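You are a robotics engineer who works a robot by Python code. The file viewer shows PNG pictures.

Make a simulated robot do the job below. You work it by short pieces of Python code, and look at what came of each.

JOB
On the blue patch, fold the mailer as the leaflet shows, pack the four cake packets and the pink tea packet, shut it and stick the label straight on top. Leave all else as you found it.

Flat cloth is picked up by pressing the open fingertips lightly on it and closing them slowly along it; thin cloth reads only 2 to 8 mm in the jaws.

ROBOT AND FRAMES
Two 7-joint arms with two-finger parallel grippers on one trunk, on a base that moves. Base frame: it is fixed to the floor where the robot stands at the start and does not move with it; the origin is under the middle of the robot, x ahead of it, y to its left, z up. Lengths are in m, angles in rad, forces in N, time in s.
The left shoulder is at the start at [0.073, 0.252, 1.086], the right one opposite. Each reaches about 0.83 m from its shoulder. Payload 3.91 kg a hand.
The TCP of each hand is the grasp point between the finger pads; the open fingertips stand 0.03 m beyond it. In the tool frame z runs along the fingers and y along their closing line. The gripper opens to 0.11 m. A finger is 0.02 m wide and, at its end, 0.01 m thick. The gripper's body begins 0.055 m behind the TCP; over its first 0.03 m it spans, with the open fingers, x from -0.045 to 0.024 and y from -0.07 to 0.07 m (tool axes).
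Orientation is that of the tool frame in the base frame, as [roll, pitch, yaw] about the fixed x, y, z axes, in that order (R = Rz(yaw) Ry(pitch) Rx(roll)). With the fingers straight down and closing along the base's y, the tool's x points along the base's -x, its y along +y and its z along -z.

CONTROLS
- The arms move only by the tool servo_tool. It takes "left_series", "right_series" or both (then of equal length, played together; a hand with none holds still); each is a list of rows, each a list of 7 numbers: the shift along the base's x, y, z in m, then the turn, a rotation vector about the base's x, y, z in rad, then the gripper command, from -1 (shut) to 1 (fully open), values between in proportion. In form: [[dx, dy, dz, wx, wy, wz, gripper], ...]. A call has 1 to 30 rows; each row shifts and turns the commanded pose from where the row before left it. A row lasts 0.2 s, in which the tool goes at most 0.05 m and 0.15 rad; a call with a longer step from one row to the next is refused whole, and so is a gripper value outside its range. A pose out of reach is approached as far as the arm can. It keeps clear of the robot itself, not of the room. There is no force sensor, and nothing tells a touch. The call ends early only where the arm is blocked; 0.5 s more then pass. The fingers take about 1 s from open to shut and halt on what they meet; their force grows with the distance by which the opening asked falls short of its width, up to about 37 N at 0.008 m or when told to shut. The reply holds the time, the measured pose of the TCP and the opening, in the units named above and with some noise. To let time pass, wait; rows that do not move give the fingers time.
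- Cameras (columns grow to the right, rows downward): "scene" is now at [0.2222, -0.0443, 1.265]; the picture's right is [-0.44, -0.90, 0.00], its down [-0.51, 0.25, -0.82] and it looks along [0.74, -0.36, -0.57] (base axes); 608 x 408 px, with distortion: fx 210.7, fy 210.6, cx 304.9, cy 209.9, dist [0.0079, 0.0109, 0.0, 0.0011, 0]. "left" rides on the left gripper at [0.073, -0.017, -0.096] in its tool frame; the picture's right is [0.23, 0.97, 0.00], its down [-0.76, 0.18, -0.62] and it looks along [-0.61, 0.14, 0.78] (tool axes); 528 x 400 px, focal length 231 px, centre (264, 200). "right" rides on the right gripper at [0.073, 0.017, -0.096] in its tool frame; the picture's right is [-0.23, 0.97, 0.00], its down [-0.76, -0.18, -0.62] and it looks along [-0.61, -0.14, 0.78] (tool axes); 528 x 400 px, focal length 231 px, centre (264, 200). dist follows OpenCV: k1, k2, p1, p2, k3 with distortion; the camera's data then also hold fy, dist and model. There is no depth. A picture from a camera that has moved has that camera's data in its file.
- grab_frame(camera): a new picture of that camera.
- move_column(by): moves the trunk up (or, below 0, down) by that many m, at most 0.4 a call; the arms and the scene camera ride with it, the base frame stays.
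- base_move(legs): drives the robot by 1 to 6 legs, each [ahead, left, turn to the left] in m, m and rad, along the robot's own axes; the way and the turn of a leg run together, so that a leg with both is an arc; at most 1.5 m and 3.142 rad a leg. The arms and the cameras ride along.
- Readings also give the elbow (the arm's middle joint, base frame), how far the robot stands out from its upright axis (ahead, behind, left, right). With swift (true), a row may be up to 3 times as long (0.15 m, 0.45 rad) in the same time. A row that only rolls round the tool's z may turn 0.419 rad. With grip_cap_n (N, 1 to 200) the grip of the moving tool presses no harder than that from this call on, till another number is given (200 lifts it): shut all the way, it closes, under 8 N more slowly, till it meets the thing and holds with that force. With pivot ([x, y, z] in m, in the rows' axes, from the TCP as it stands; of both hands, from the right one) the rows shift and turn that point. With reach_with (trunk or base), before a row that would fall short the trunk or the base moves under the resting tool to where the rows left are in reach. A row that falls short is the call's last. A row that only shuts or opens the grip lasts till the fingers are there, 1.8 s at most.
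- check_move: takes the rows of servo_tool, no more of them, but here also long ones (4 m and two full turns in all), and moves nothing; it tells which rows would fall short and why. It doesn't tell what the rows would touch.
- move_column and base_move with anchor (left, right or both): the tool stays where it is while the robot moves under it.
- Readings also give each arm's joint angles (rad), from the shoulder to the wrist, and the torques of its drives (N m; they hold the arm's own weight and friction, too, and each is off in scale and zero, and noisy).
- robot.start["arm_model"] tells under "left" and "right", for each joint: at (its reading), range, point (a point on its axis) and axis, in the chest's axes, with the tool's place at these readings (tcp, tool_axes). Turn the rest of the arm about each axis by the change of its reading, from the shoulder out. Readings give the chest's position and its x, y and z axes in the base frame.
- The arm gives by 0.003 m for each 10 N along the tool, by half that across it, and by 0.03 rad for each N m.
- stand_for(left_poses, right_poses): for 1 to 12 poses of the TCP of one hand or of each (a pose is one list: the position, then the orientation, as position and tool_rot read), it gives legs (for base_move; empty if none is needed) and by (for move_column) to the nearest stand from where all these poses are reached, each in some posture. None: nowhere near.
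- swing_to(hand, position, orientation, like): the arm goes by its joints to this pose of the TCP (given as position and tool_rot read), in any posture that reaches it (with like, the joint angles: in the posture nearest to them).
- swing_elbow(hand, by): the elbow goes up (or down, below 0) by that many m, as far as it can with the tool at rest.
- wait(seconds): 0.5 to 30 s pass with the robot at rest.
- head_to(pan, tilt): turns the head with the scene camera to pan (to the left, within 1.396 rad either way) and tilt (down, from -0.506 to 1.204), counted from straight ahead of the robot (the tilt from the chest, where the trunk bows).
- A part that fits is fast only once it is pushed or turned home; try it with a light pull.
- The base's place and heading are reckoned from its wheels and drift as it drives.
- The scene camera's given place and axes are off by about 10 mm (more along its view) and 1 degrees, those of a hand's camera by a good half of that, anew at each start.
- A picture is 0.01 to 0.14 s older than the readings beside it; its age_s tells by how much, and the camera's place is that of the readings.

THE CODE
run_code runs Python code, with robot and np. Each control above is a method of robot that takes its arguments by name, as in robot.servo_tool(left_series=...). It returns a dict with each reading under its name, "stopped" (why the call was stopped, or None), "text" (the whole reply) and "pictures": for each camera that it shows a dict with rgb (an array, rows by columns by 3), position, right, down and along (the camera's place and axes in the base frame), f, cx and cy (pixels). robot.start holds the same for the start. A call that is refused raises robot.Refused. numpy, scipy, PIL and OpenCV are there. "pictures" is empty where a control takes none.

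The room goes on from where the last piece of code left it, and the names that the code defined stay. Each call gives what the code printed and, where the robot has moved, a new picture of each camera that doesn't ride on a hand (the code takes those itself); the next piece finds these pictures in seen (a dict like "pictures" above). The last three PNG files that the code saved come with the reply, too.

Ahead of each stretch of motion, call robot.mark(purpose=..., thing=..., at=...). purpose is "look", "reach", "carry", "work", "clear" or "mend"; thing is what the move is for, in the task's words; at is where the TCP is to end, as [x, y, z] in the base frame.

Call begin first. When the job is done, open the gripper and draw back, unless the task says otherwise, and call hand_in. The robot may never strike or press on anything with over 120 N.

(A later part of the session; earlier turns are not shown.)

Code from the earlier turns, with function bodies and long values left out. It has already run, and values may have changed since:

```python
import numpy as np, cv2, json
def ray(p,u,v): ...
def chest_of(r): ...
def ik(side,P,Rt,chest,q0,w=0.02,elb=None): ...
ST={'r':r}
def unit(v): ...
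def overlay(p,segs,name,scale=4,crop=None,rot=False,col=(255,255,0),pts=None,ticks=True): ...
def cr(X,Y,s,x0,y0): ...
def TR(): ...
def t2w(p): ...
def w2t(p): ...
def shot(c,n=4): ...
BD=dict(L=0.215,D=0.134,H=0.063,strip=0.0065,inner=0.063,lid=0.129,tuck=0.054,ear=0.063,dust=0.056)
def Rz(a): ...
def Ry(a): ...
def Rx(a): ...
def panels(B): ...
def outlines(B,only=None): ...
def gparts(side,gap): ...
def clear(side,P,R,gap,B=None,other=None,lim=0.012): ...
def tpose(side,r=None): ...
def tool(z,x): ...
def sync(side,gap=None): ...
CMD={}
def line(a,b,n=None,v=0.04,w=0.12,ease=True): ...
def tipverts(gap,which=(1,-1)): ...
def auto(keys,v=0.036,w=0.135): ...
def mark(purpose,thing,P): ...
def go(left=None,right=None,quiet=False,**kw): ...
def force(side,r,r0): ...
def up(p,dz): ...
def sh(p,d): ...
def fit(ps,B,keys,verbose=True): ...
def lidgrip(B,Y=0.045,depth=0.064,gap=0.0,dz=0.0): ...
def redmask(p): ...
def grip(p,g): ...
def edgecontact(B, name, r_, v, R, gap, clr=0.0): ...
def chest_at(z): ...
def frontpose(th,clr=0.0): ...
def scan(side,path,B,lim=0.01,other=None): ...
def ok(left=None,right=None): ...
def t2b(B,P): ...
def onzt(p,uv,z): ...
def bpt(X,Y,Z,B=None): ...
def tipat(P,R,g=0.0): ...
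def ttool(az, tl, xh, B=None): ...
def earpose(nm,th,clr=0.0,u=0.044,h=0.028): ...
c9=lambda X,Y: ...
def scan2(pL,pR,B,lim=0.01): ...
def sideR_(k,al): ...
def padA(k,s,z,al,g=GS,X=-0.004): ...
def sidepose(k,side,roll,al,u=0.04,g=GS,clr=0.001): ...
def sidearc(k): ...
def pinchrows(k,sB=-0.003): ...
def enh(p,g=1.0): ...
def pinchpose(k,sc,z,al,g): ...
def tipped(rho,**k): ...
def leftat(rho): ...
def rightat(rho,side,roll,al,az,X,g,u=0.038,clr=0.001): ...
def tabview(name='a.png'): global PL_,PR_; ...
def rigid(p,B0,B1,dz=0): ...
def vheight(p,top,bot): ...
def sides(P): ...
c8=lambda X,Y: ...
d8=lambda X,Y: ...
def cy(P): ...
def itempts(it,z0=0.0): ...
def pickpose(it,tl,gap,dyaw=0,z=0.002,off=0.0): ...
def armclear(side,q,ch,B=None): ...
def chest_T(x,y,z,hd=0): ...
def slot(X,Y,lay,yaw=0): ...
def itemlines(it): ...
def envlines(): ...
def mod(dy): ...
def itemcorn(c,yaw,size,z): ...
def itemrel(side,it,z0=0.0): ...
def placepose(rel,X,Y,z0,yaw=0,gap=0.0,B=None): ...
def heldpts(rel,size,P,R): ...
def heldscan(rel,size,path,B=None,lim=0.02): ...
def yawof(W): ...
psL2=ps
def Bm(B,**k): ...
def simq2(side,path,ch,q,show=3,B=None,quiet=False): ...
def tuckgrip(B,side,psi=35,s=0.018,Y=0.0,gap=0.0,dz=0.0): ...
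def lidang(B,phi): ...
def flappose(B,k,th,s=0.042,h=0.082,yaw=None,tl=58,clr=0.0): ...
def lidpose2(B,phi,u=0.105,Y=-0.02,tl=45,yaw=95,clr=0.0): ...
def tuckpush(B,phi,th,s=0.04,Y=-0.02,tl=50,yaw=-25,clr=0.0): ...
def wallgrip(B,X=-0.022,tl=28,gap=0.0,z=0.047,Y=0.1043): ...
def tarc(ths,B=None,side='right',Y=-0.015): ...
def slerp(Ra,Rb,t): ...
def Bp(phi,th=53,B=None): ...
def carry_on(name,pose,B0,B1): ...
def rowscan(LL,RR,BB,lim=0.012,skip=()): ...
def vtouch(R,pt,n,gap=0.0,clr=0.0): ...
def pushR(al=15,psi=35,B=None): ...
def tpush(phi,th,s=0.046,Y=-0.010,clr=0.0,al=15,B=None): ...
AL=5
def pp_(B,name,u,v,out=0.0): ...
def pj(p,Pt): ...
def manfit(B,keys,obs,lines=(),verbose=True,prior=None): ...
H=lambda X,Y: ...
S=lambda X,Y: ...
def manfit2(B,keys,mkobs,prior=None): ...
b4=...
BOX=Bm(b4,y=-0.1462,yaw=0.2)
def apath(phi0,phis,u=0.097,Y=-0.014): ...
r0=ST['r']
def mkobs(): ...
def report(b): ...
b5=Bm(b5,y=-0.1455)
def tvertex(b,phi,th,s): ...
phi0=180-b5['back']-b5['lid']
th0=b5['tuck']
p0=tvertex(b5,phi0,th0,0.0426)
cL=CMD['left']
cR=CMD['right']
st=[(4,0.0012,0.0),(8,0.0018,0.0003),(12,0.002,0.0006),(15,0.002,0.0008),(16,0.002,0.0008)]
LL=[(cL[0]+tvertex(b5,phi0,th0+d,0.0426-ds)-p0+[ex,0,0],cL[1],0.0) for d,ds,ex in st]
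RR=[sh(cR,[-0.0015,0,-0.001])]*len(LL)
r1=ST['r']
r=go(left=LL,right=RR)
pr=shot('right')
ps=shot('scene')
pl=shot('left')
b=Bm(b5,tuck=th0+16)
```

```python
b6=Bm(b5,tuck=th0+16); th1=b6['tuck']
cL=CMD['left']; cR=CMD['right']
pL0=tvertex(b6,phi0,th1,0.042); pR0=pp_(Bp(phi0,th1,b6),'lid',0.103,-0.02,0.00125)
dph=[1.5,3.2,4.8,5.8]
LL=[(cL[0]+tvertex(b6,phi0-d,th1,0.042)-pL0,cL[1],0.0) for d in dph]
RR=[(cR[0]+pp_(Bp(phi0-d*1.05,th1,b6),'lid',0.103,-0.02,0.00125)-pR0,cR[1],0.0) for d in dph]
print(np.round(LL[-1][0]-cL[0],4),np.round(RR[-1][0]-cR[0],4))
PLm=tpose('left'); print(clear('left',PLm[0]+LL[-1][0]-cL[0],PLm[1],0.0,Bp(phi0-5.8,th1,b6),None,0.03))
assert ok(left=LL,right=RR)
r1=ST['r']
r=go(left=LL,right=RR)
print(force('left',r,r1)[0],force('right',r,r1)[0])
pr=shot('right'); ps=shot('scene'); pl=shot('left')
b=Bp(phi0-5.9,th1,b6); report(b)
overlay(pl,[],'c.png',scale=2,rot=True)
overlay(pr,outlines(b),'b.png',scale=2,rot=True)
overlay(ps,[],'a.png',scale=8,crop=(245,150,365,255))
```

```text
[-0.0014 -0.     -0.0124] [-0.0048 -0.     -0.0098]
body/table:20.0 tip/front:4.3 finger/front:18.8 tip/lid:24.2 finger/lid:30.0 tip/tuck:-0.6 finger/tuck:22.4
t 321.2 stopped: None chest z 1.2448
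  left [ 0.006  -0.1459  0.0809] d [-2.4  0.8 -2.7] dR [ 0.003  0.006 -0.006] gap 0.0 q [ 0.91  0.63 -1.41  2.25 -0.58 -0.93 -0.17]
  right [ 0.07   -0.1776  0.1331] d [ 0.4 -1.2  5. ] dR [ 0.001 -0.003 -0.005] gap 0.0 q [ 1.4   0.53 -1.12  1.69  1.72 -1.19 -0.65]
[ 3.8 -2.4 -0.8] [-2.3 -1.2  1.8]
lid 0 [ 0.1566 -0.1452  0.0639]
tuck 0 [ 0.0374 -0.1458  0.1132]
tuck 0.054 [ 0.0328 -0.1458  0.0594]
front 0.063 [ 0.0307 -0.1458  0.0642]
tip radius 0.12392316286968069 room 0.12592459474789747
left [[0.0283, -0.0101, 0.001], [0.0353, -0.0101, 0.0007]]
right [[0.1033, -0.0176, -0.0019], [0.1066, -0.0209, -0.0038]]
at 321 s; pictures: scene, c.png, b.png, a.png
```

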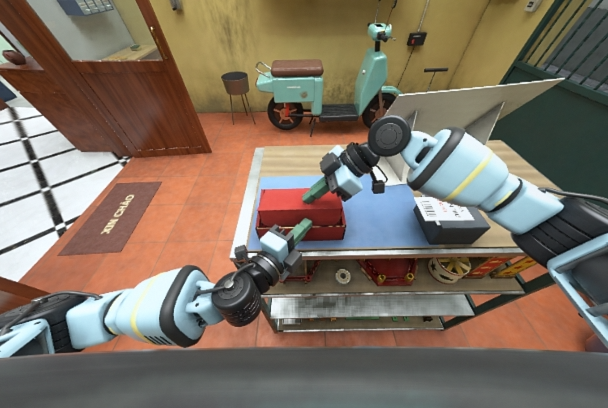

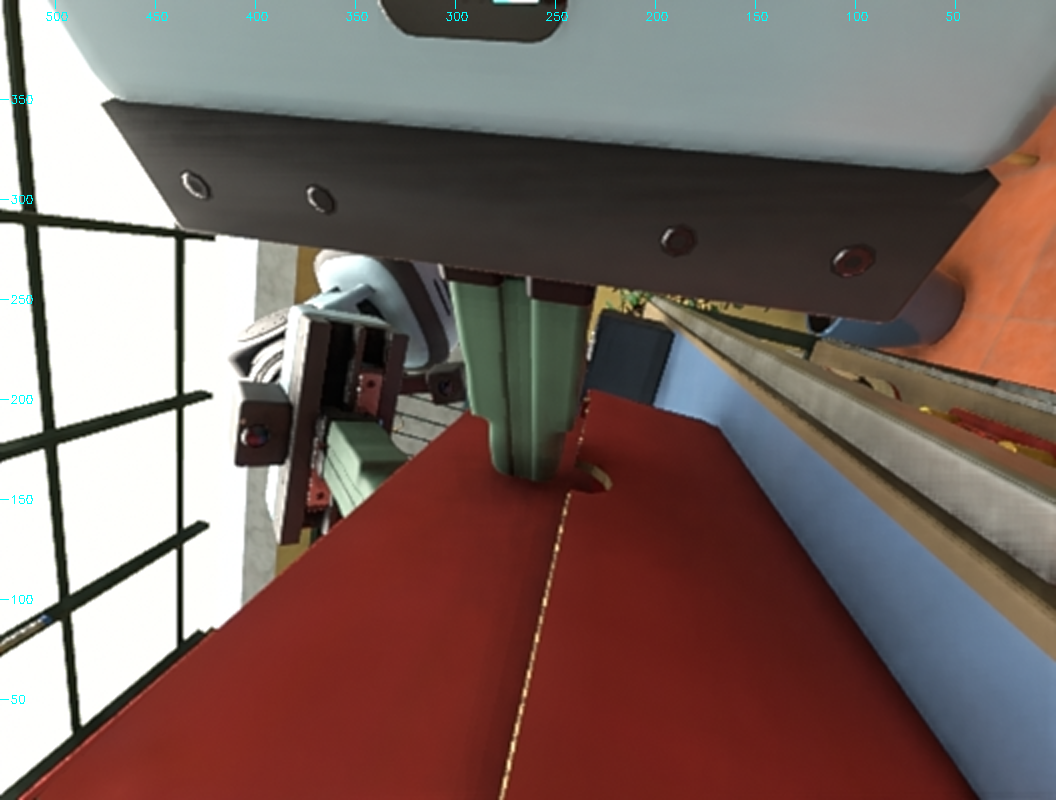

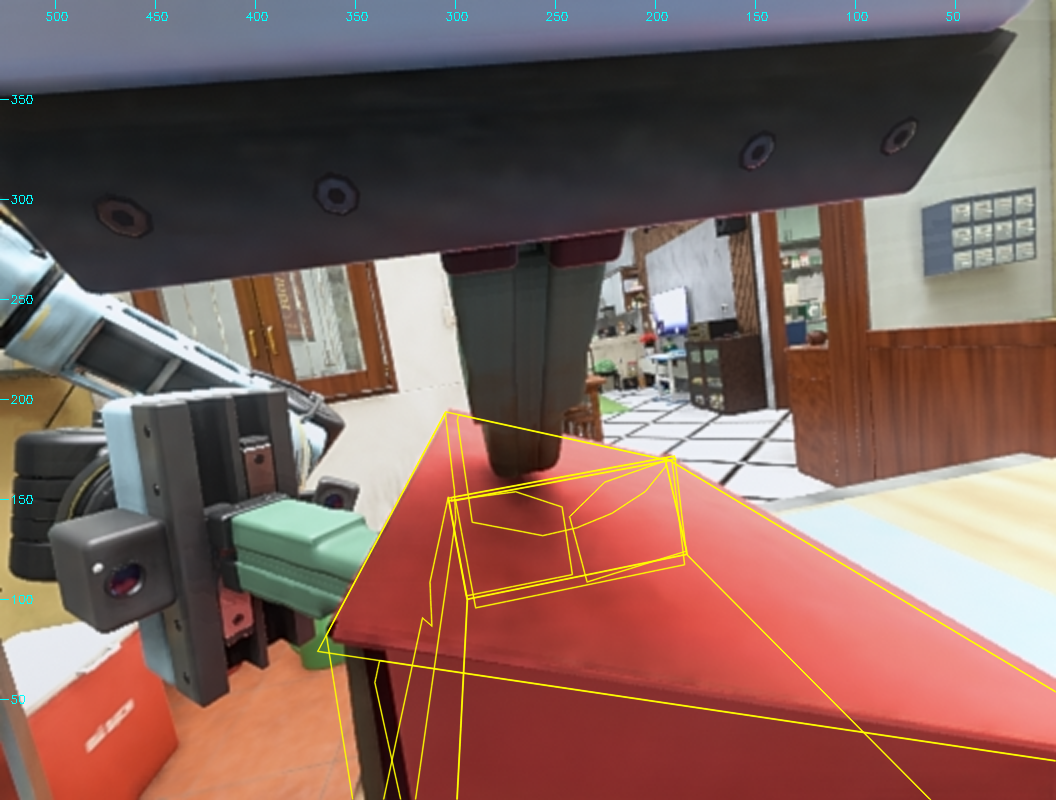

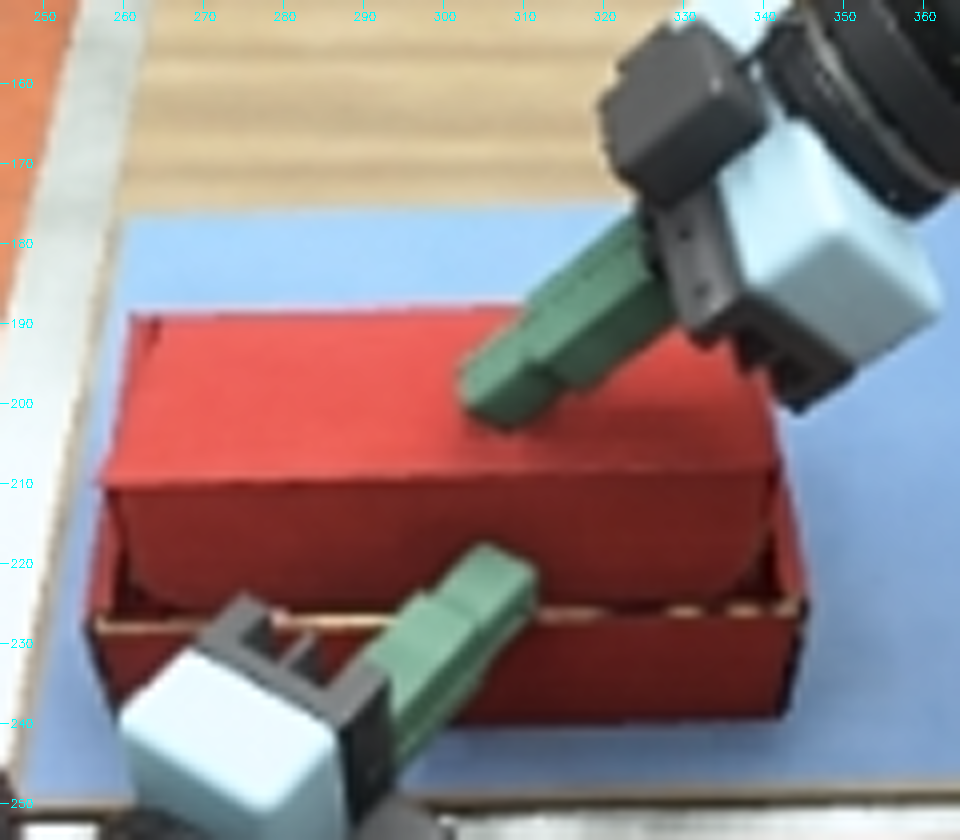

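```python
cL=CMD['left']; cR=CMD['right']; ph=phi0-5.9
pR0=pp_(Bp(ph,th1,b6),'lid',0.103,-0.02,0.00125)
phs=[21,18,14,10,6,3,1.0]
RR=[(cR[0]+pp_(Bp(p,th1,b6),'lid',0.103,-0.02,0.00125)-pR0,cR[1],0.0) for p in phs]
LL=[sh(cL,d) for d in ([-0.005,0,0.001],[-0.014,0.002,0.003],[-0.024,0.005,0.007],[-0.03,0.008,0.012],[-0.032,0.009,0.015],[-0.032,0.009,0.015],[-0.032,0.009,0.015])]
print(np.round(RR[-1][0],4), lidpose2(b6,0,u=0.1,Y=-0.015)[0])
print(clear('right',RR[-1][0]+[0,0,0.003],RR[-1][1],0.0,Bp(0,92,b6),LL[-1],0.03))
assert ok(left=LL,right=RR)
r1=ST['r']
r=go(left=LL,right=RR)
print(force('left',r,r1)[0],force('right',r,r1)[0])
pr=shot('right'); ps=shot('scene'); pl=shot('left')
b=Bp(0,92,b6)
overlay(pl,[],'c.png',scale=2,rot=True)
overlay(pr,[],'b.png',scale=2,rot=True)
overlay(ps,[],'a.png',scale=8,crop=(245,150,365,255))
```

```text
[ 0.0614 -0.1764  0.0906] [ 0.0586 -0.181   0.0927]
tip/front:20.9 finger/front:27.9 tip/lid:2.1 finger/lid:22.0 tip/tuck:22.8 finger/tuck:29.3
t 323.0 stopped: None chest z 1.2443
  left [-0.0258 -0.1388  0.0986] d [-2.3 -1.   0. ] dR [ 0.001  0.002 -0.001] gap 0.0 q [ 0.9   0.66 -1.44  2.38 -0.59 -1.02 -0.21]
  right [ 0.0603 -0.1762  0.0947] d [-1.1  0.2  4.1] dR [-0.001  0.002  0.001] gap 0.0 q [ 1.33  0.55 -1.15  1.71  1.67 -1.15 -0.68]
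[2.4 1.5 2.6] [-3.3 -0.6 -1.1]
at 323 s; pictures: scene, c.png, b.png, a.png
```

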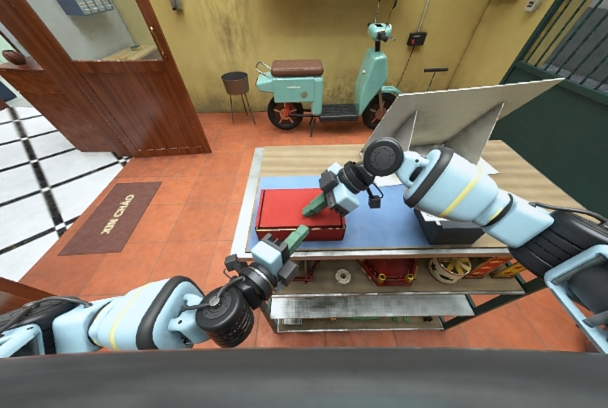

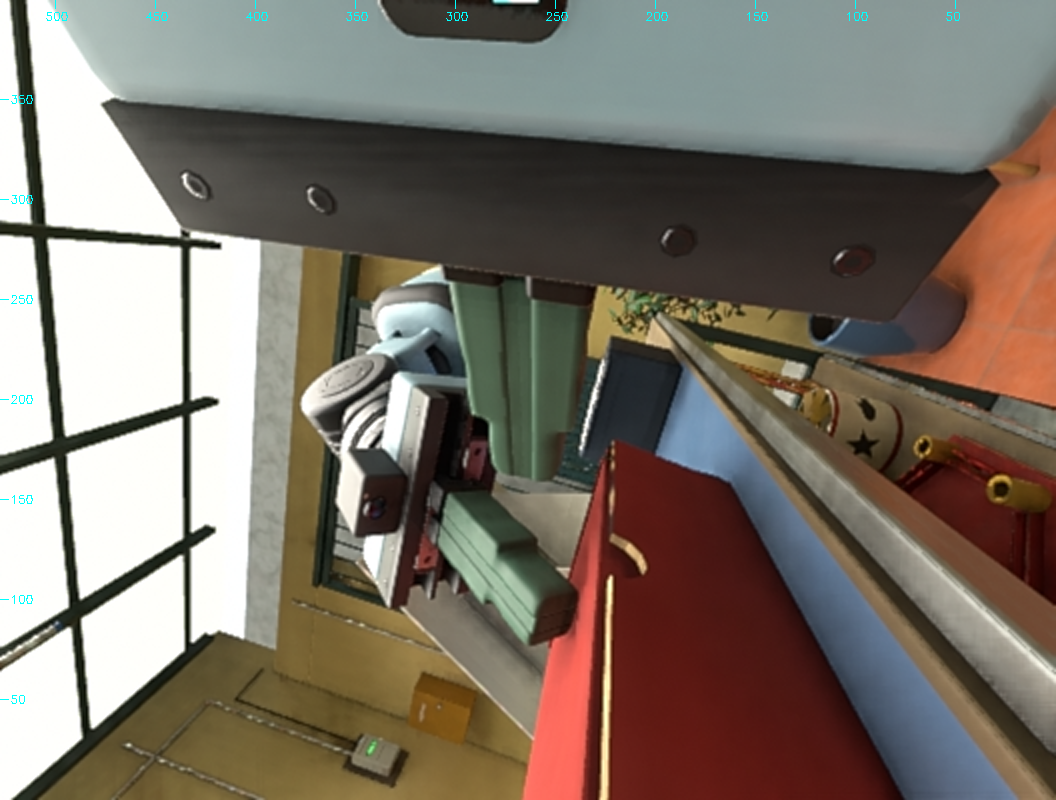

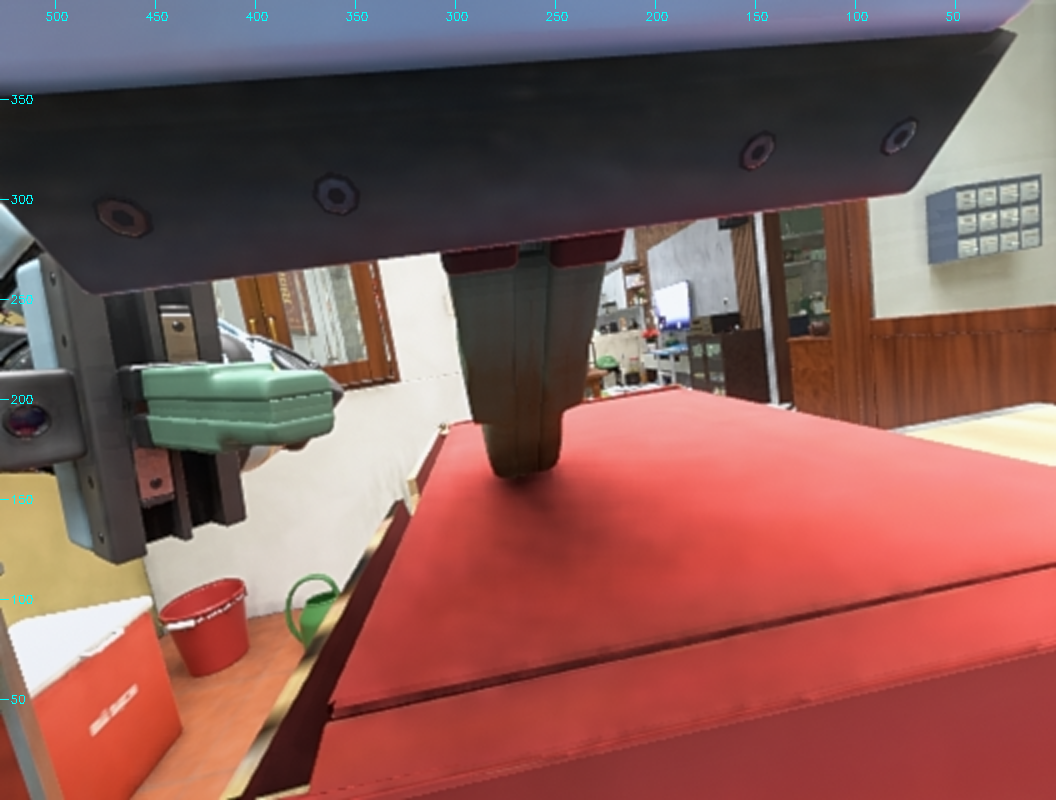

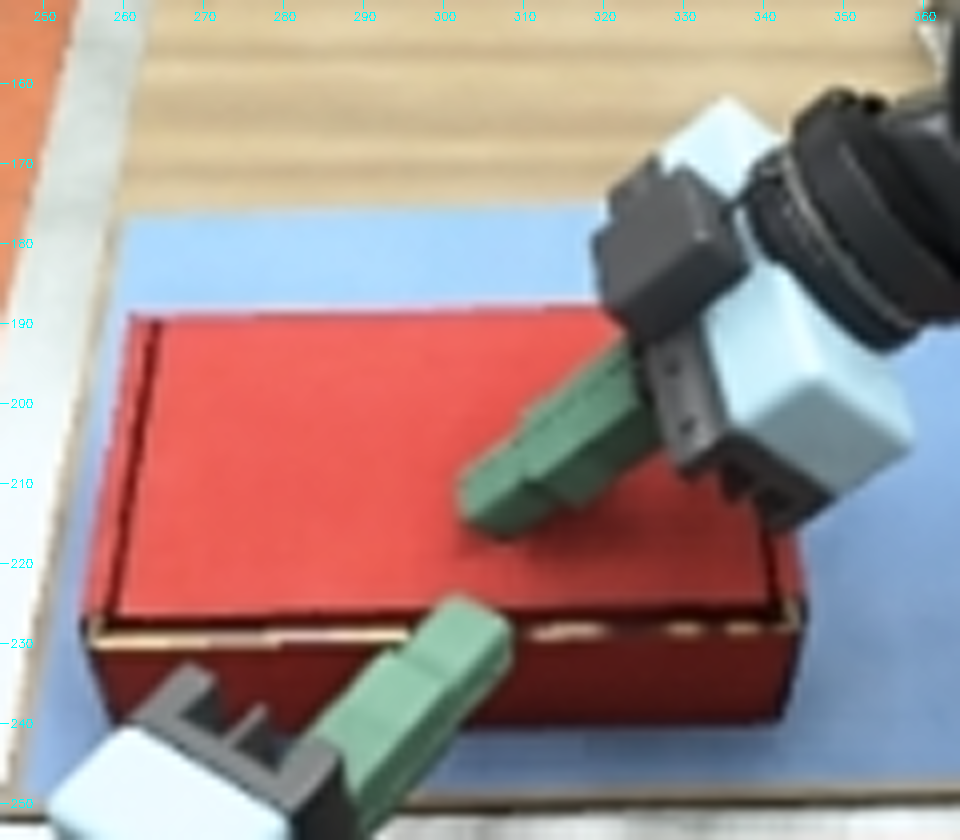

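```python
cR=CMD['right']
RR=[up(cR,-0.0035),up(cR,-0.0035)]
r1=ST['r']
r=go(right=RR); print(force('right',r,r1)[0])
pr0=shot('right')
mark('clear','mailer lid',cR[0]+[0,0,0.02])
r2=ST['r']
r=go(right=[up(cR,0.002),up(cR,0.010),sh(cR,[0,-0.003,0.02])]); print(force('right',r,r2)[0])
pr=shot('right'); ps=shot('scene'); pl=shot('left')
overlay(pl,[],'c.png',scale=2,rot=True)
overlay(pr,[],'b.png',scale=2,rot=True)
overlay(ps,[],'a.png',scale=8,crop=(245,150,365,255))
```

```text
t 323.5 stopped: None chest z 1.2443
  right [ 0.0608 -0.1765  0.0902] d [-0.6 -0.1  3.1] dR [-0.001  0.003  0.001] gap 0.0 q [ 1.32  0.55 -1.15  1.71  1.67 -1.14 -0.68]
[ 0.6  0.  -0.8]
t 324.6 stopped: None chest z 1.2443
  right [ 0.0607 -0.1791  0.1146] d [-0.7  0.3  4. ] dR [-0.001  0.003  0.001] gap 0.0 q [ 1.36  0.55 -1.13  1.73  1.69 -1.18 -0.65]
[-0.5  0.7 -2.1]
at 325 s; pictures: scene, c.png, b.png, a.png
```

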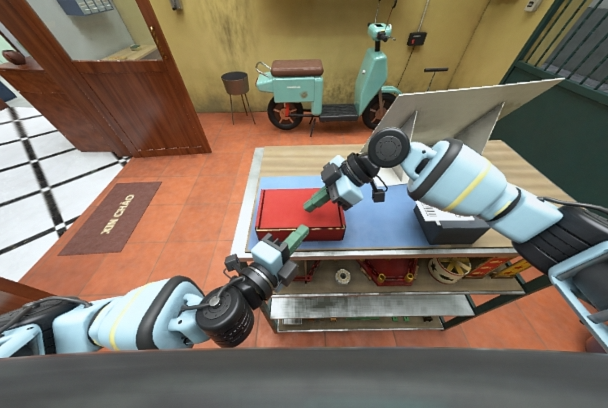

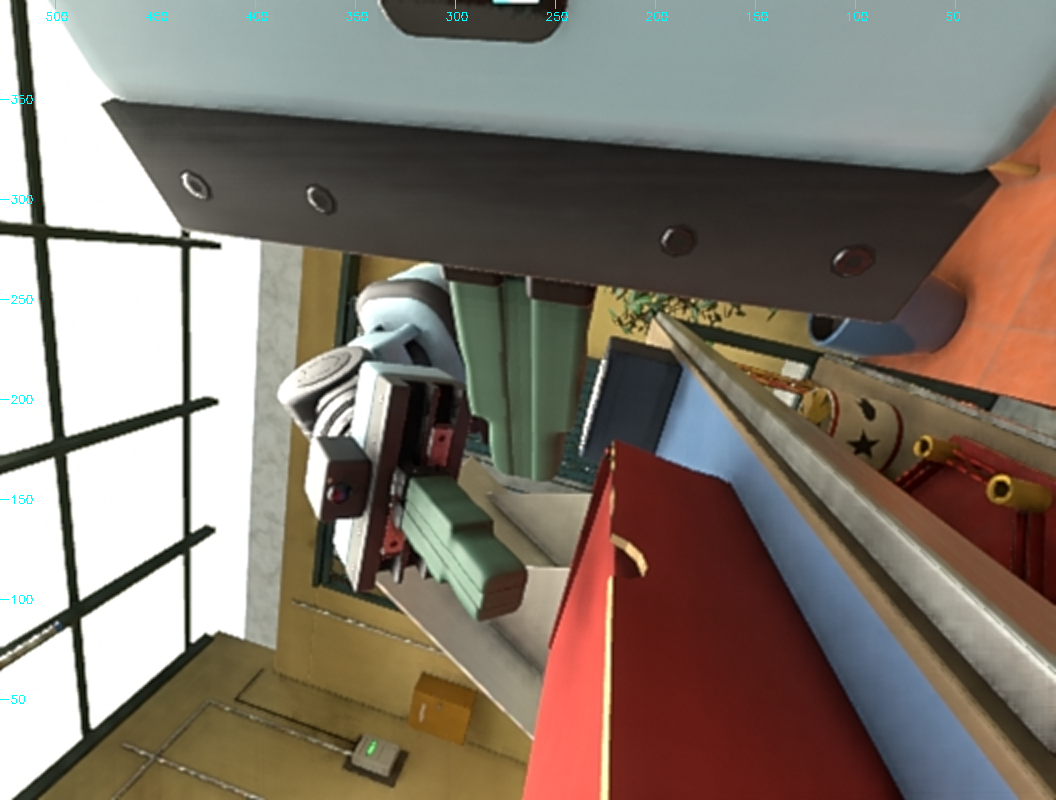

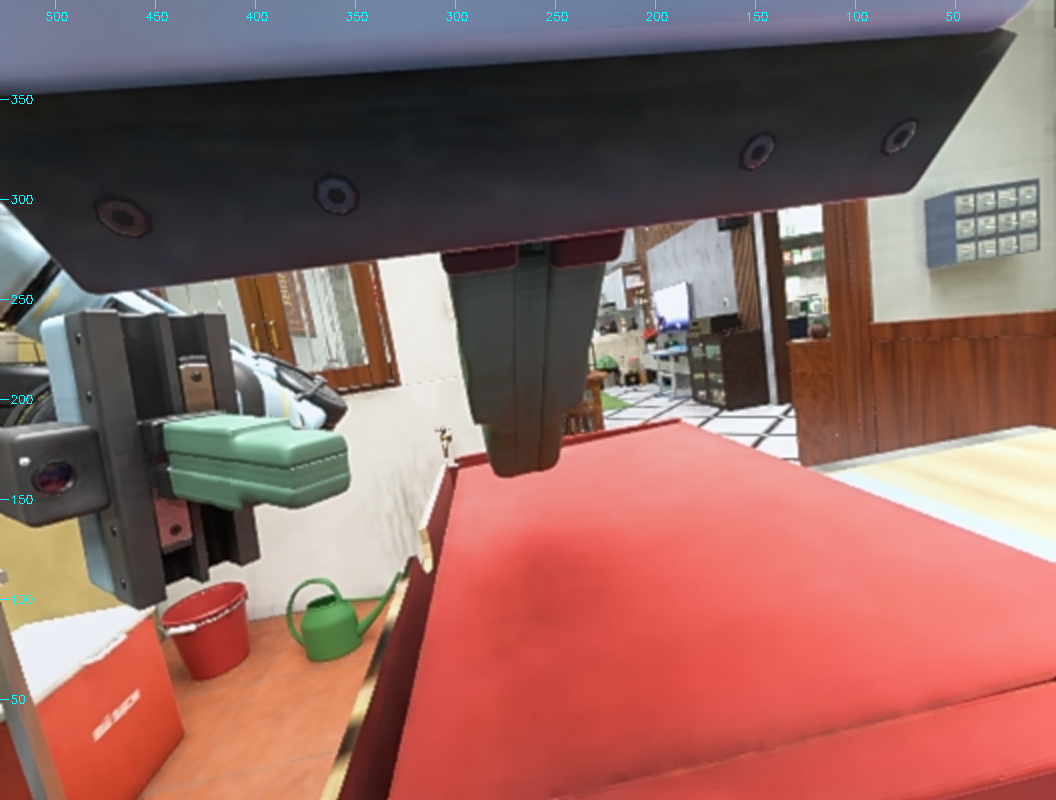

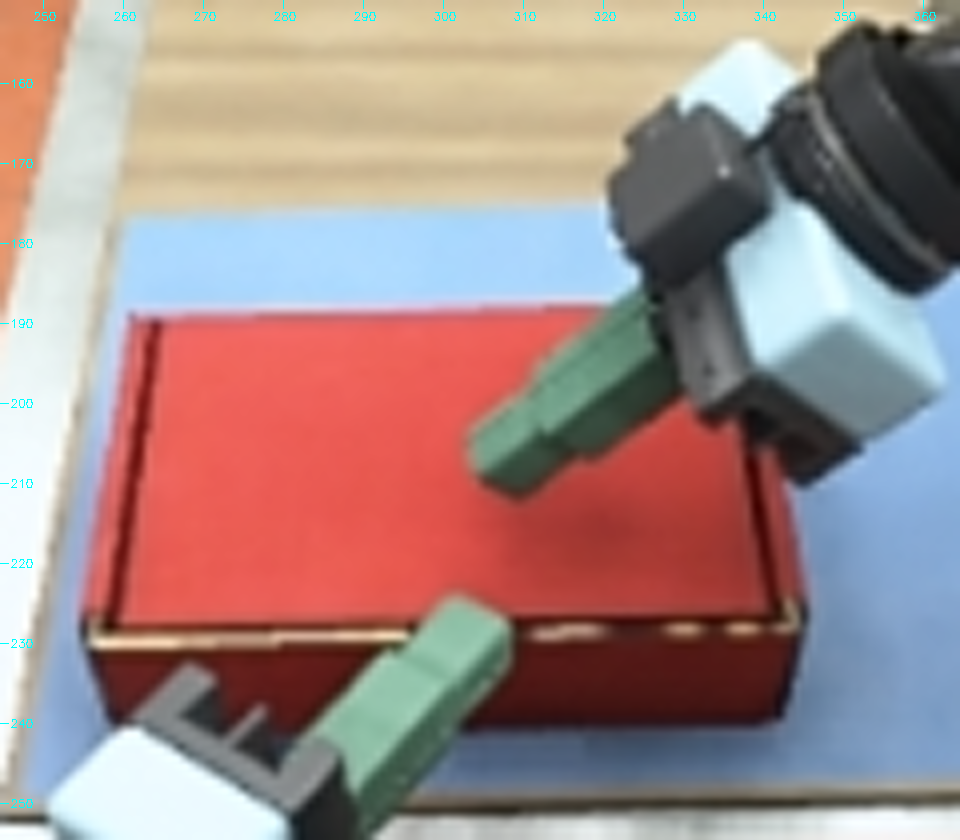

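```python
S2=lambda X,Y:cr(X,Y,8,280,180)
lab={'farL':(107,210),'farR':(635,208),'nearR':(702,510),'nearL':(96,519)}
for z in (0.070,0.072):
    print(z,{k:np.round(onzt(psL2,S2(*v),z)[:2],4).tolist() for k,v in lab.items()})
    print('  bar',[np.round(onzt(psL2,S2(*v),z)[:2],4).tolist() for v in [(218,176),(224,570),(252,176),(268,570)]],'disp',[np.round(onzt(psL2,S2(*v),z)[:2],4).tolist() for v in [(255,150),(732,146),(868,605),(280,615)]])
print('bottom',[np.round(onzt(psL2,S2(*v),0)[:2],4).tolist() for v in [(266,777),(778,775)]])
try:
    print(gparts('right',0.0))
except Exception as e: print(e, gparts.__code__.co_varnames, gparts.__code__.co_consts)
overlay(pl,[],'c.png',scale=2,rot=True)
from PIL import Image
def zoom(p,crop,s,name,rot=False):
    x0,y0,x1,y1=crop; im=np.asarray(p['rgb'])[y0:y1,x0:x1].astype(np.uint8)
    im=cv2.resize(im,None,fx=s,fy=s,interpolation=cv2.INTER_CUBIC)
    if rot: im=im[::-1,::-1]
    Image.fromarray(np.ascontiguousarray(im)).save(name)
zoom(pl,(180,150,260,245),10,'c.png',True)
```

```text
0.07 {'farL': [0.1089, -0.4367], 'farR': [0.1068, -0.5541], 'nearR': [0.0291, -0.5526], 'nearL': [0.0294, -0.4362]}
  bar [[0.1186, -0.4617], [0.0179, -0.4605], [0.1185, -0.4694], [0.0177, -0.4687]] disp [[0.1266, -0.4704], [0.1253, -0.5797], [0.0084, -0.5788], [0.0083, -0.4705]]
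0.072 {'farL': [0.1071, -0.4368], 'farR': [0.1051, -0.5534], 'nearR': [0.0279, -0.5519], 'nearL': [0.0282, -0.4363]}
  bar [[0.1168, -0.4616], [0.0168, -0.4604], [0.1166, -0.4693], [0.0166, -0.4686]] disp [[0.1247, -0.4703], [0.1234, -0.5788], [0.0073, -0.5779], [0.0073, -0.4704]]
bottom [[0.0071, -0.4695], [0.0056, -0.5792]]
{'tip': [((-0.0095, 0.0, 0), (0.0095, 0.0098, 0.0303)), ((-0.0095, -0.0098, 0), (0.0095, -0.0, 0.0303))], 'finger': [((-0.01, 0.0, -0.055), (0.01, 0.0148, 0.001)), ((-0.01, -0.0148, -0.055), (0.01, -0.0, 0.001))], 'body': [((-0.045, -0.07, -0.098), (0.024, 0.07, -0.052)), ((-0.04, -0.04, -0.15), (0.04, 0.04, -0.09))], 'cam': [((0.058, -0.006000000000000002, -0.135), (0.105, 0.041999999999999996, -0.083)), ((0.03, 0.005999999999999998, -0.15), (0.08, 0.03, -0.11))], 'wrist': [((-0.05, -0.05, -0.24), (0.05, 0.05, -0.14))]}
at 325 s; pictures: c.png
```

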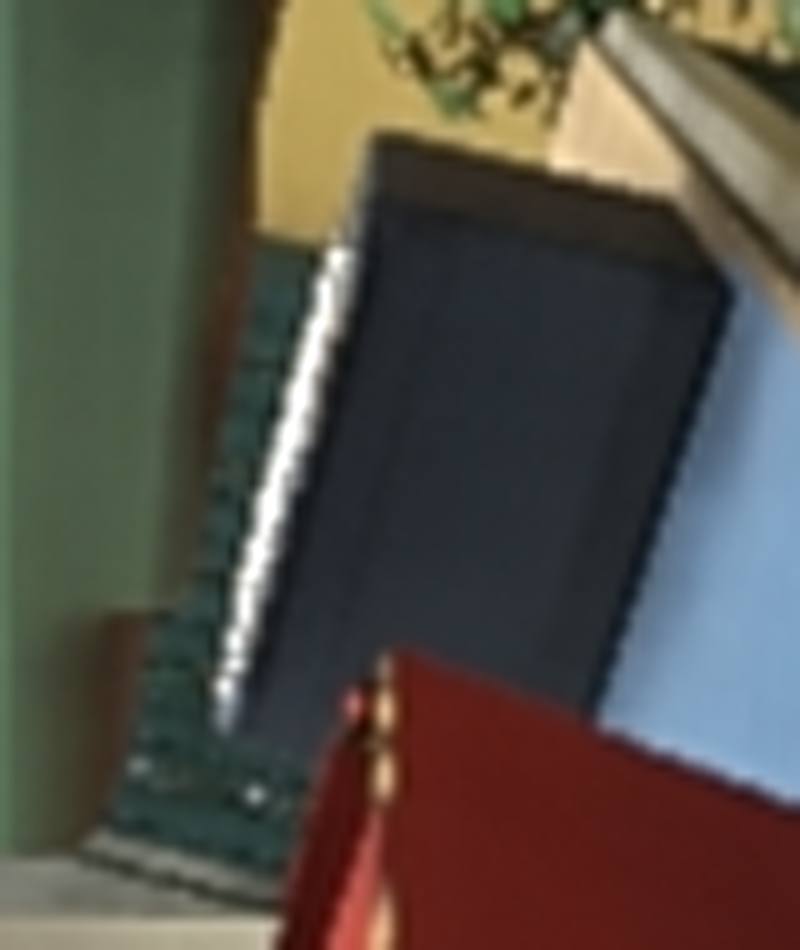

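```python
BOX=Bm(b6,x=0.0935,y=-0.146,back=92.5,front=85.5,tuck=88); BOX['lid']=lidang(BOX,-1.7)
LAB={'x0':0.029,'x1':0.108,'y':-0.440,'z':0.071,'L':0.117}
def flatR(yaw,pitch=0,roll=0):
    a=np.radians(yaw); R=tool(np.array([np.cos(a),np.sin(a),0]),np.array([np.sin(a),-np.cos(a),0]))
    return R@Rx(np.radians(pitch))@Rz(np.radians(roll))
print(np.round(flatR(0,10),2))
YP=-20
def labpick(gap,back=0.0,dz=0.0):
    R=flatR(YP); tip=np.array([LAB['x0']+0.025,LAB['y']-0.011,LAB['z']+0.001+dz])
    return (tip-(0.0303+back)*R[:,2],R,gap)
pk=labpick(0.028); pre=labpick(0.028,0.046,0.003)
print(pk[0],clear('right',pk[0],pk[1],0.028,BOX,None,0.025)); print(pre[0],clear('right',pre[0],pre[1],0.028,BOX,None,0.025))
sync('right',0.0); c=CMD['right']
kR=[c,(np.array([0.052,-0.25,0.14]),slerp(c[1],pre[1],0.27),0.008),(np.array([0.015,-0.35,0.135]),slerp(c[1],pre[1],0.68),0.02),(np.array([-0.014,-0.412,0.097]),slerp(c[1],pre[1],0.95),0.028),pre]
pR=auto(kR,v=0.036,w=0.135); print(len(pR))
scan('right',pR,BOX,0.02,other=CMD['left'])
print(ok(right=pR+line(pre,pk,2)))
Q,E_=simq2('right',pR+line(pre,pk,2),chest_of(ST['r']),ST['r']['right_joint angles'],3,BOX)
```

```text
[[ 0.    0.17  0.98]
 [-1.    0.    0.  ]
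 [ 0.   -0.98  0.17]]
[ 0.0255 -0.4406  0.072 ] body/table:7.0 tip/disp:11.0 finger/disp:11.3
[-0.0177 -0.4249  0.075 ] tip/disp:20.8
15
right (np.float64(0.026), np.float64(0.13), 15) []
right hand would fall short: row 10, 11, 12, 13, 14 (row 10: joint 4 at its end (1 is at the shoulder); short by 0.019 m and 0.122 rad; another posture of the arm reaches the last pose; with reach_with the robot looks for a place from which the rows are in reach)
False
0 [ 1.38  0.62 -1.13  1.84  1.58 -1.16 -0.55] err 0.0 0.0 elb [-0.11 -0.58  0.19] wr [ 0.05 -0.32  0.27] {}
3 [ 1.42  0.78 -1.16  2.13  1.17 -1.2  -0.27] err 0.0 0.0 elb [-0.14 -0.62  0.21] wr [-0.02 -0.34  0.29] {}
6 [ 1.37  0.88 -1.21  2.39  0.7  -1.36 -0.05] err 0.0 0.0 elb [-0.17 -0.64  0.21] wr [-0.09 -0.35  0.27] {}
9 [ 1.25  0.91 -1.31  2.51  0.18 -1.61  0.03] err 11.8 0.017 elb [-0.18 -0.65  0.19] wr [-0.14 -0.35  0.22] {}
12 [ 0.89  0.93 -1.34  2.51 -0.55 -1.73 -0.04] err 7.5 0.022 elb [-0.24 -0.65  0.13] wr [-0.18 -0.35  0.14] {}
15 [ 0.83  0.97 -1.42  2.35 -0.82 -1.71  0.09] err 0.0 0.0 elb [-0.26 -0.66  0.12] wr [-0.17 -0.37  0.07] {}
16 [ 0.85  0.97 -1.4   2.29 -0.78 -1.66  0.12] err 0.0 0.0 elb [-0.25 -0.66  0.13] wr [-0.15 -0.38  0.07] {}
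at 325 s; pictures: scene
```

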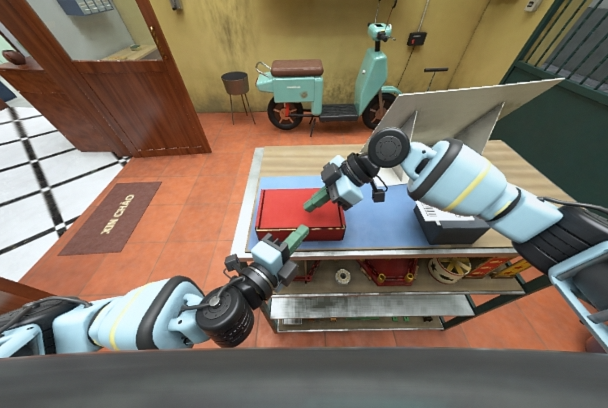

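```python
pre=sh(labpick(0.028,0.004,0.004),[0,0.034,0])
kR=[c,(np.array([0.062,-0.245,0.135]),slerp(c[1],pre[1],0.3),0.008),(np.array([0.048,-0.325,0.125]),slerp(c[1],pre[1],0.72),0.02),(np.array([0.028,-0.382,0.09]),slerp(c[1],pre[1],0.96),0.028),pre]
pR=auto(kR,v=0.036,w=0.135); print(len(pR))
scan('right',pR,BOX,0.02,other=CMD['left'])
print(ok(right=pR+line(pre,pk,2)))
Q,E_=simq2('right',pR+line(pre,pk,2),chest_of(ST['r']),ST['r']['right_joint angles'],3,BOX)
# placing
def labcorners(O,F): return np.array([O+a*F[:,0]+b*F[:,1] for a,b in ((0,-0.04),(0,0.04),(LAB['L'],0.04),(LAB['L'],-0.04))])
O0=np.array([(LAB['x0']+LAB['x1'])/2,LAB['y'],LAB['z']+0.001]); F0=np.array([[0,1.,0],[-1,0,0],[0,0,1]])  # u: from the free end to the far end
def labplace(slope,zfar,Y=-0.022,Xfar=0.0565,roll=0,O0=None,F0=None,pk=None):
    F=Rz(np.radians(BOX['yaw']))@Ry(np.radians(slope))@Rx(np.radians(roll))
    far=bpt(Xfar,Y,0); far[2]=zfar; O=far-LAB['L']*F[:,0]; D=F@F0.T
    return (O+D@(pk[0]-O0),D@pk[1],0.0),O,F
print(F0[:,0],np.linalg.det(F0))
for slope,roll in ((8,0),(10,0),(12,0),(10,-4)):
    p,O,F=labplace(slope,0.0662,roll=roll,O0=O0,F0=F0,pk=pk)
    q,e1,e2,pts=ik('right',t2w(p[0]),TR()@p[1],chest_of(ST['r']),np.array([1.0,0.7,-1.1,1.8,0.3,-0.5,-0.8]))
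    print(slope,roll,np.round(p[0],3),np.round(p[1][:,2],2),np.round(O,3),clear('right',p[0],p[1],0.008,BOX,None,0.02),np.round(q,2),armclear('right',q,chest_of(ST['r']),BOX))
```

```text
16
right (np.float64(0.028), np.float64(0.133), 16) [(15, 'body/table:11.0')]
True
0 [ 1.38  0.6  -1.14  1.81  1.58 -1.16 -0.57] err 0.0 0.0 elb [-0.11 -0.57  0.19] wr [ 0.05 -0.32  0.26] {}
3 [ 1.42  0.72 -1.17  2.05  1.22 -1.18 -0.31] err 0.0 0.0 elb [-0.13 -0.6   0.21] wr [-0.   -0.33  0.28] {}
6 [ 1.4   0.78 -1.23  2.26  0.76 -1.32 -0.08] err 0.0 0.0 elb [-0.14 -0.62  0.21] wr [-0.06 -0.33  0.27] {}
9 [ 1.34  0.8  -1.36  2.4   0.24 -1.57  0.05] err 0.0 0.0 elb [-0.15 -0.62  0.19] wr [-0.11 -0.32  0.23] {}
12 [ 1.25  0.81 -1.55  2.41 -0.27 -1.77  0.09] err 0.0 0.0 elb [-0.17 -0.62  0.17] wr [-0.14 -0.32  0.16] {}
15 [ 1.15  0.86 -1.73  2.29 -0.69 -1.87  0.18] err 0.0 0.0 elb [-0.19 -0.64  0.15] wr [-0.16 -0.34  0.08] {}
17 [ 1.15  0.97 -1.74  2.29 -0.69 -1.78  0.25] err 0.0 0.0 elb [-0.21 -0.66  0.17] wr [-0.15 -0.38  0.07] {}
[ 0. -1.  0.] 1.0
8 0 [ 0.035 -0.211  0.082] [ 0.33  0.94 -0.05] [ 0.034 -0.168  0.082] body/table:12.6 body/base:17.5 tip/front:6.5 finger/front:1.2 body/front:9.8 finger/earFR:2.3 body/earFR:10.0 tip/lid:5.4 finger/lid:2.0 body/lid:20.0 tip/tuck:8.9 finger/tuck:3.9 finger/dustR:5.8 finger/sideR:1.4 body/sideR:10.2 finger/stripR:1.1 body/stripR:10.8 finger/innerR:1.5 body/innerR:17.8 [ 1.16  0.88 -1.45  1.96  0.25  0.19 -0.64] {'table': 0.038, 'disp': 0.022}
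10 0 [ 0.036 -0.211  0.086] [ 0.33  0.94 -0.06] [ 0.035 -0.168  0.087] body/table:17.0 tip/front:10.7 finger/front:5.7 body/front:10.1 finger/earFR:6.5 body/earFR:10.3 tip/lid:8.8 finger/lid:5.7 tip/tuck:13.0 finger/tuck:8.0 finger/dustR:8.9 finger/sideR:5.6 body/sideR:10.4 finger/stripR:5.1 body/stripR:11.1 finger/innerR:5.2 body/innerR:18.0 [ 1.2   0.89 -1.47  1.97  0.27  0.18 -0.61] {'table': 0.043, 'disp': 0.023}
12 0 [ 0.036 -0.211  0.09 ] [ 0.33  0.94 -0.07] [ 0.036 -0.168  0.091] tip/front:15.1 finger/front:10.1 body/front:10.4 finger/earFR:10.7 body/earFR:10.6 tip/lid:12.1 finger/lid:9.4 tip/tuck:17.2 finger/tuck:12.2 finger/dustR:12.5 finger/sideR:9.8 body/sideR:10.7 finger/stripR:9.3 body/stripR:11.4 finger/innerR:9.3 body/innerR:18.3 [ 1.23  0.89 -1.5   1.98  0.29  0.17 -0.58] {'table': 0.049, 'disp': 0.024}
10 -4 [ 0.036 -0.211  0.089] [ 0.32  0.94 -0.12] [ 0.035 -0.168  0.087] tip/front:13.4 finger/front:8.5 body/front:11.9 finger/earFR:12.0 body/earFR:12.2 tip/lid:9.9 finger/lid:8.8 tip/tuck:14.3 finger/tuck:11.0 finger/dustR:13.0 finger/sideR:11.2 body/sideR:12.2 finger/stripR:10.4 body/stripR:12.9 finger/innerR:10.4 body/innerR:19.8 [ 0.59  0.62 -0.62  1.99  1.62 -0.64 -2.26] {'disp': 0.028}
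at 325 s; pictures: scene
```

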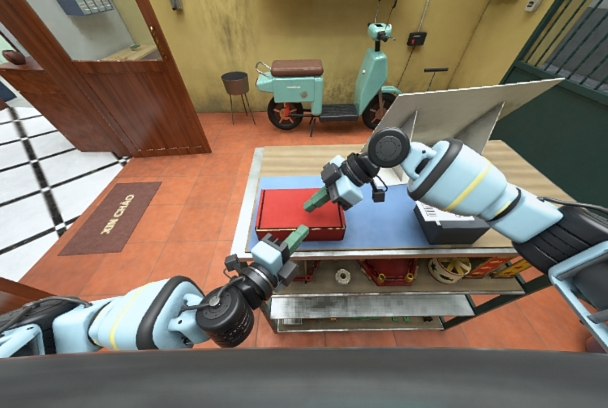

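```python
mark('reach','label on the dispenser',pk[0])
r=go(right=pR)
pr=shot('right'); ps=shot('scene'); pl=shot('left')
def labsegs(O,F):
    C=labcorners(O,F); return [(C[i],C[(i+1)%4]) for i in range(4)]
print(type(outlines(BOX)[0]), np.asarray(outlines(BOX)[0]).shape, np.asarray(outlines(BOX)[0])[:2])
```

```text
t 328.3 stopped: None chest z 1.2463
  right [ 0.0217 -0.4047  0.0765] d [-0.1  0.6  0.5] dR [ 0.002  0.006 -0.001] gap 0.0279 q [ 1.09  0.86 -1.66  2.3  -0.71 -1.84  0.15]
<class 'numpy.ndarray'> (5, 3) [[0.7082 0.4201 0.9457]
 [0.832  0.3688 0.9457]]
at 328 s; pictures: scene
```

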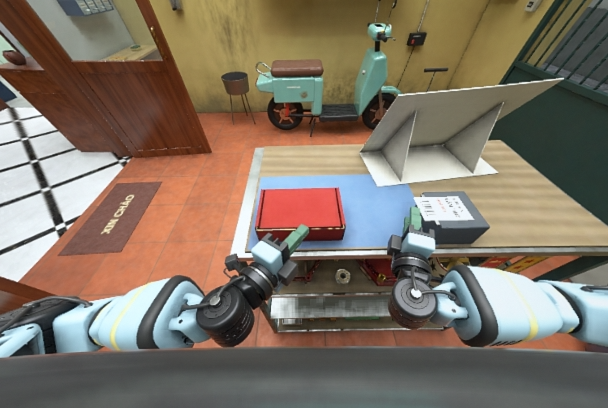

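```python
def poly(P): 
    P=np.asarray(P); return np.array([t2w(x) for x in np.r_[P,P[:1]]])
def labsegs(O,F): return [poly(labcorners(O,F))]
disp=[poly([[0.007,-0.474,0],[0.007,-0.583,0],[0.007,-0.583,0.07],[0.007,-0.474,0.07]]),poly([[0.007,-0.474,0],[0.125,-0.474,0],[0.125,-0.474,0.07],[0.007,-0.474,0.07]])]
overlay(pr,labsegs(O0,F0)+disp,'b.png',scale=2,rot=True)
overlay(pl,labsegs(O0,F0)+disp,'c.png',scale=2,rot=True)
overlay(ps,labsegs(O0,F0)+disp,'a.png',scale=9,crop=(385,175,500,265))
```

```text
at 328 s; pictures: b.png, c.png, a.png
```

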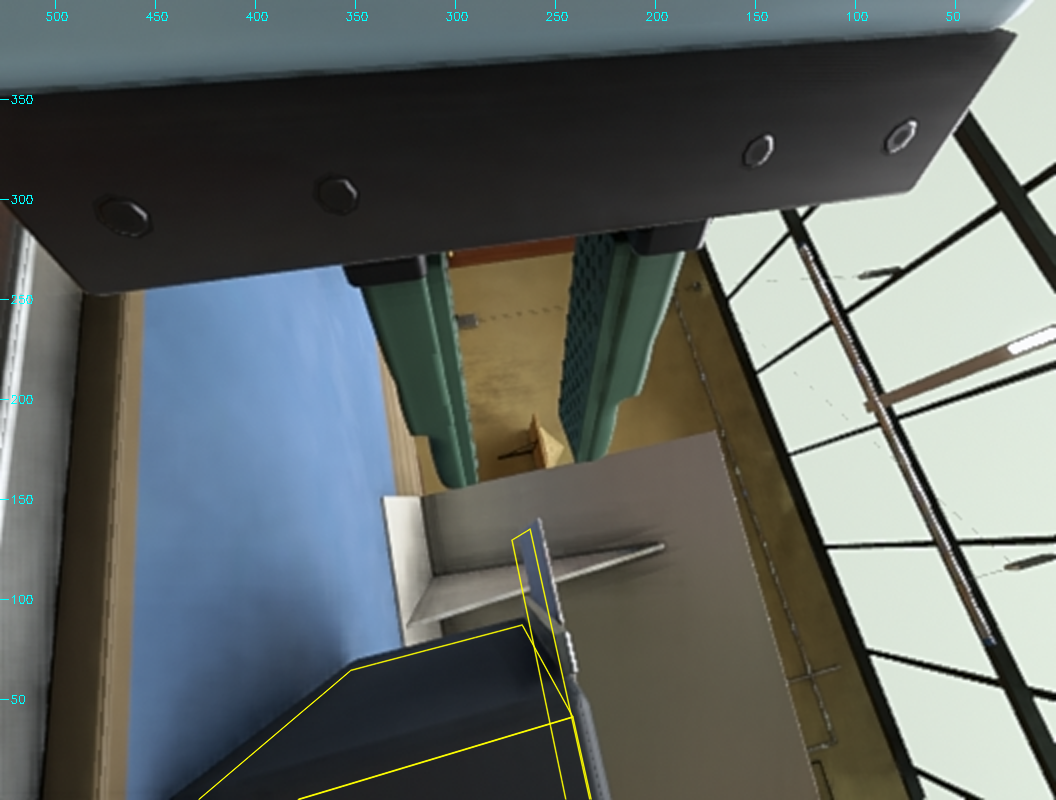

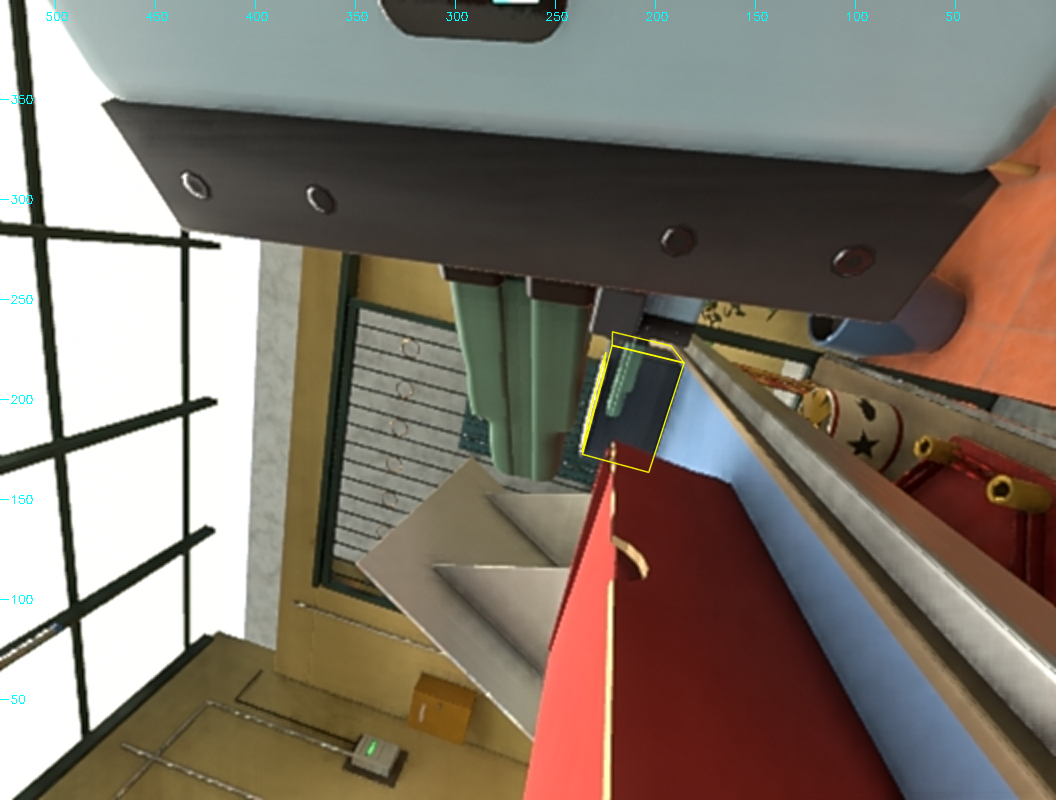

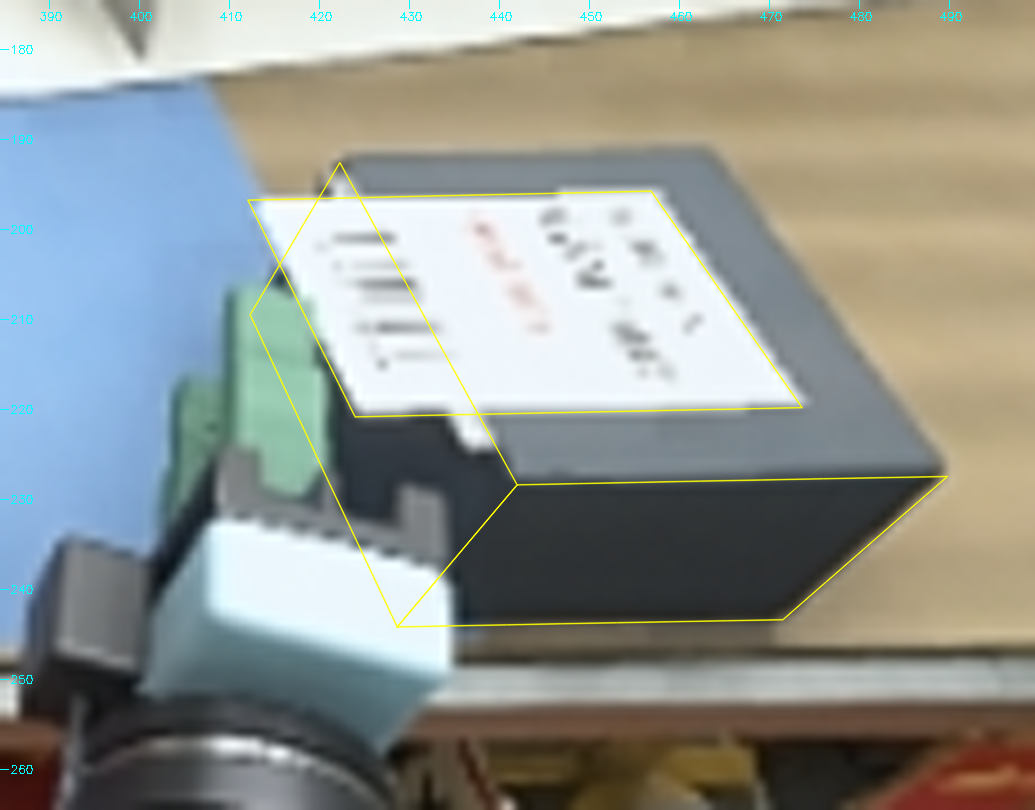

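```python
zoom(pr,(215,20,285,150),7,'b.png',True)
S3=lambda X,Y:cr(X,Y,9,385,175)
def tri2(obs):
    A=np.zeros((3,3)); bb=np.zeros(3); L=[]
    for p,uv,w in obs:
        o=np.asarray(p['position']); d=unit(np.asarray(ray(p,*uv)).reshape(-1)[-3:]); M=np.eye(3)-np.outer(d,d); A+=w*M; bb+=w*M@o; L.append((o,M))
    X=np.linalg.solve(A,bb); return np.round(w2t(X),4),[round(float(np.linalg.norm(M@(X-o))*1000),1) for o,M in L]
print('nearL',tri2([(pr,H(540,519),9),(ps,S3(357,415),1)]))
print('bar',tri2([(pr,H(568,633),9),(ps,S3(470,450),1)]))
print('disp top near-left',tri2([(pr,H(580,700),9),(ps,S3(512,478),1)]))
for z in (0.072,0.074,0.075):
    print(z,[np.round(onzt(ps,S3(*v),z)[:2],4).tolist() for v in [(357,415),(250,199),(660,190),(806,405)]])
```

```text
nearL (array([ 0.0267, -0.4384,  0.0748]), [0.0, 0.3])
bar (array([ 0.0153, -0.4624,  0.0738]), [0.1, 1.3])
disp top near-left (array([ 0.0076, -0.472 ,  0.0721]), [0.0, 0.0])
0.072 [[0.0289, -0.4408], [0.1087, -0.4408], [0.1087, -0.5598], [0.0292, -0.5585]]
0.074 [[0.0274, -0.4394], [0.1068, -0.4394], [0.1068, -0.5578], [0.0277, -0.5565]]
0.075 [[0.0267, -0.4386], [0.1059, -0.4387], [0.1058, -0.5568], [0.0269, -0.5555]]
at 328 s; pictures: b.png
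```

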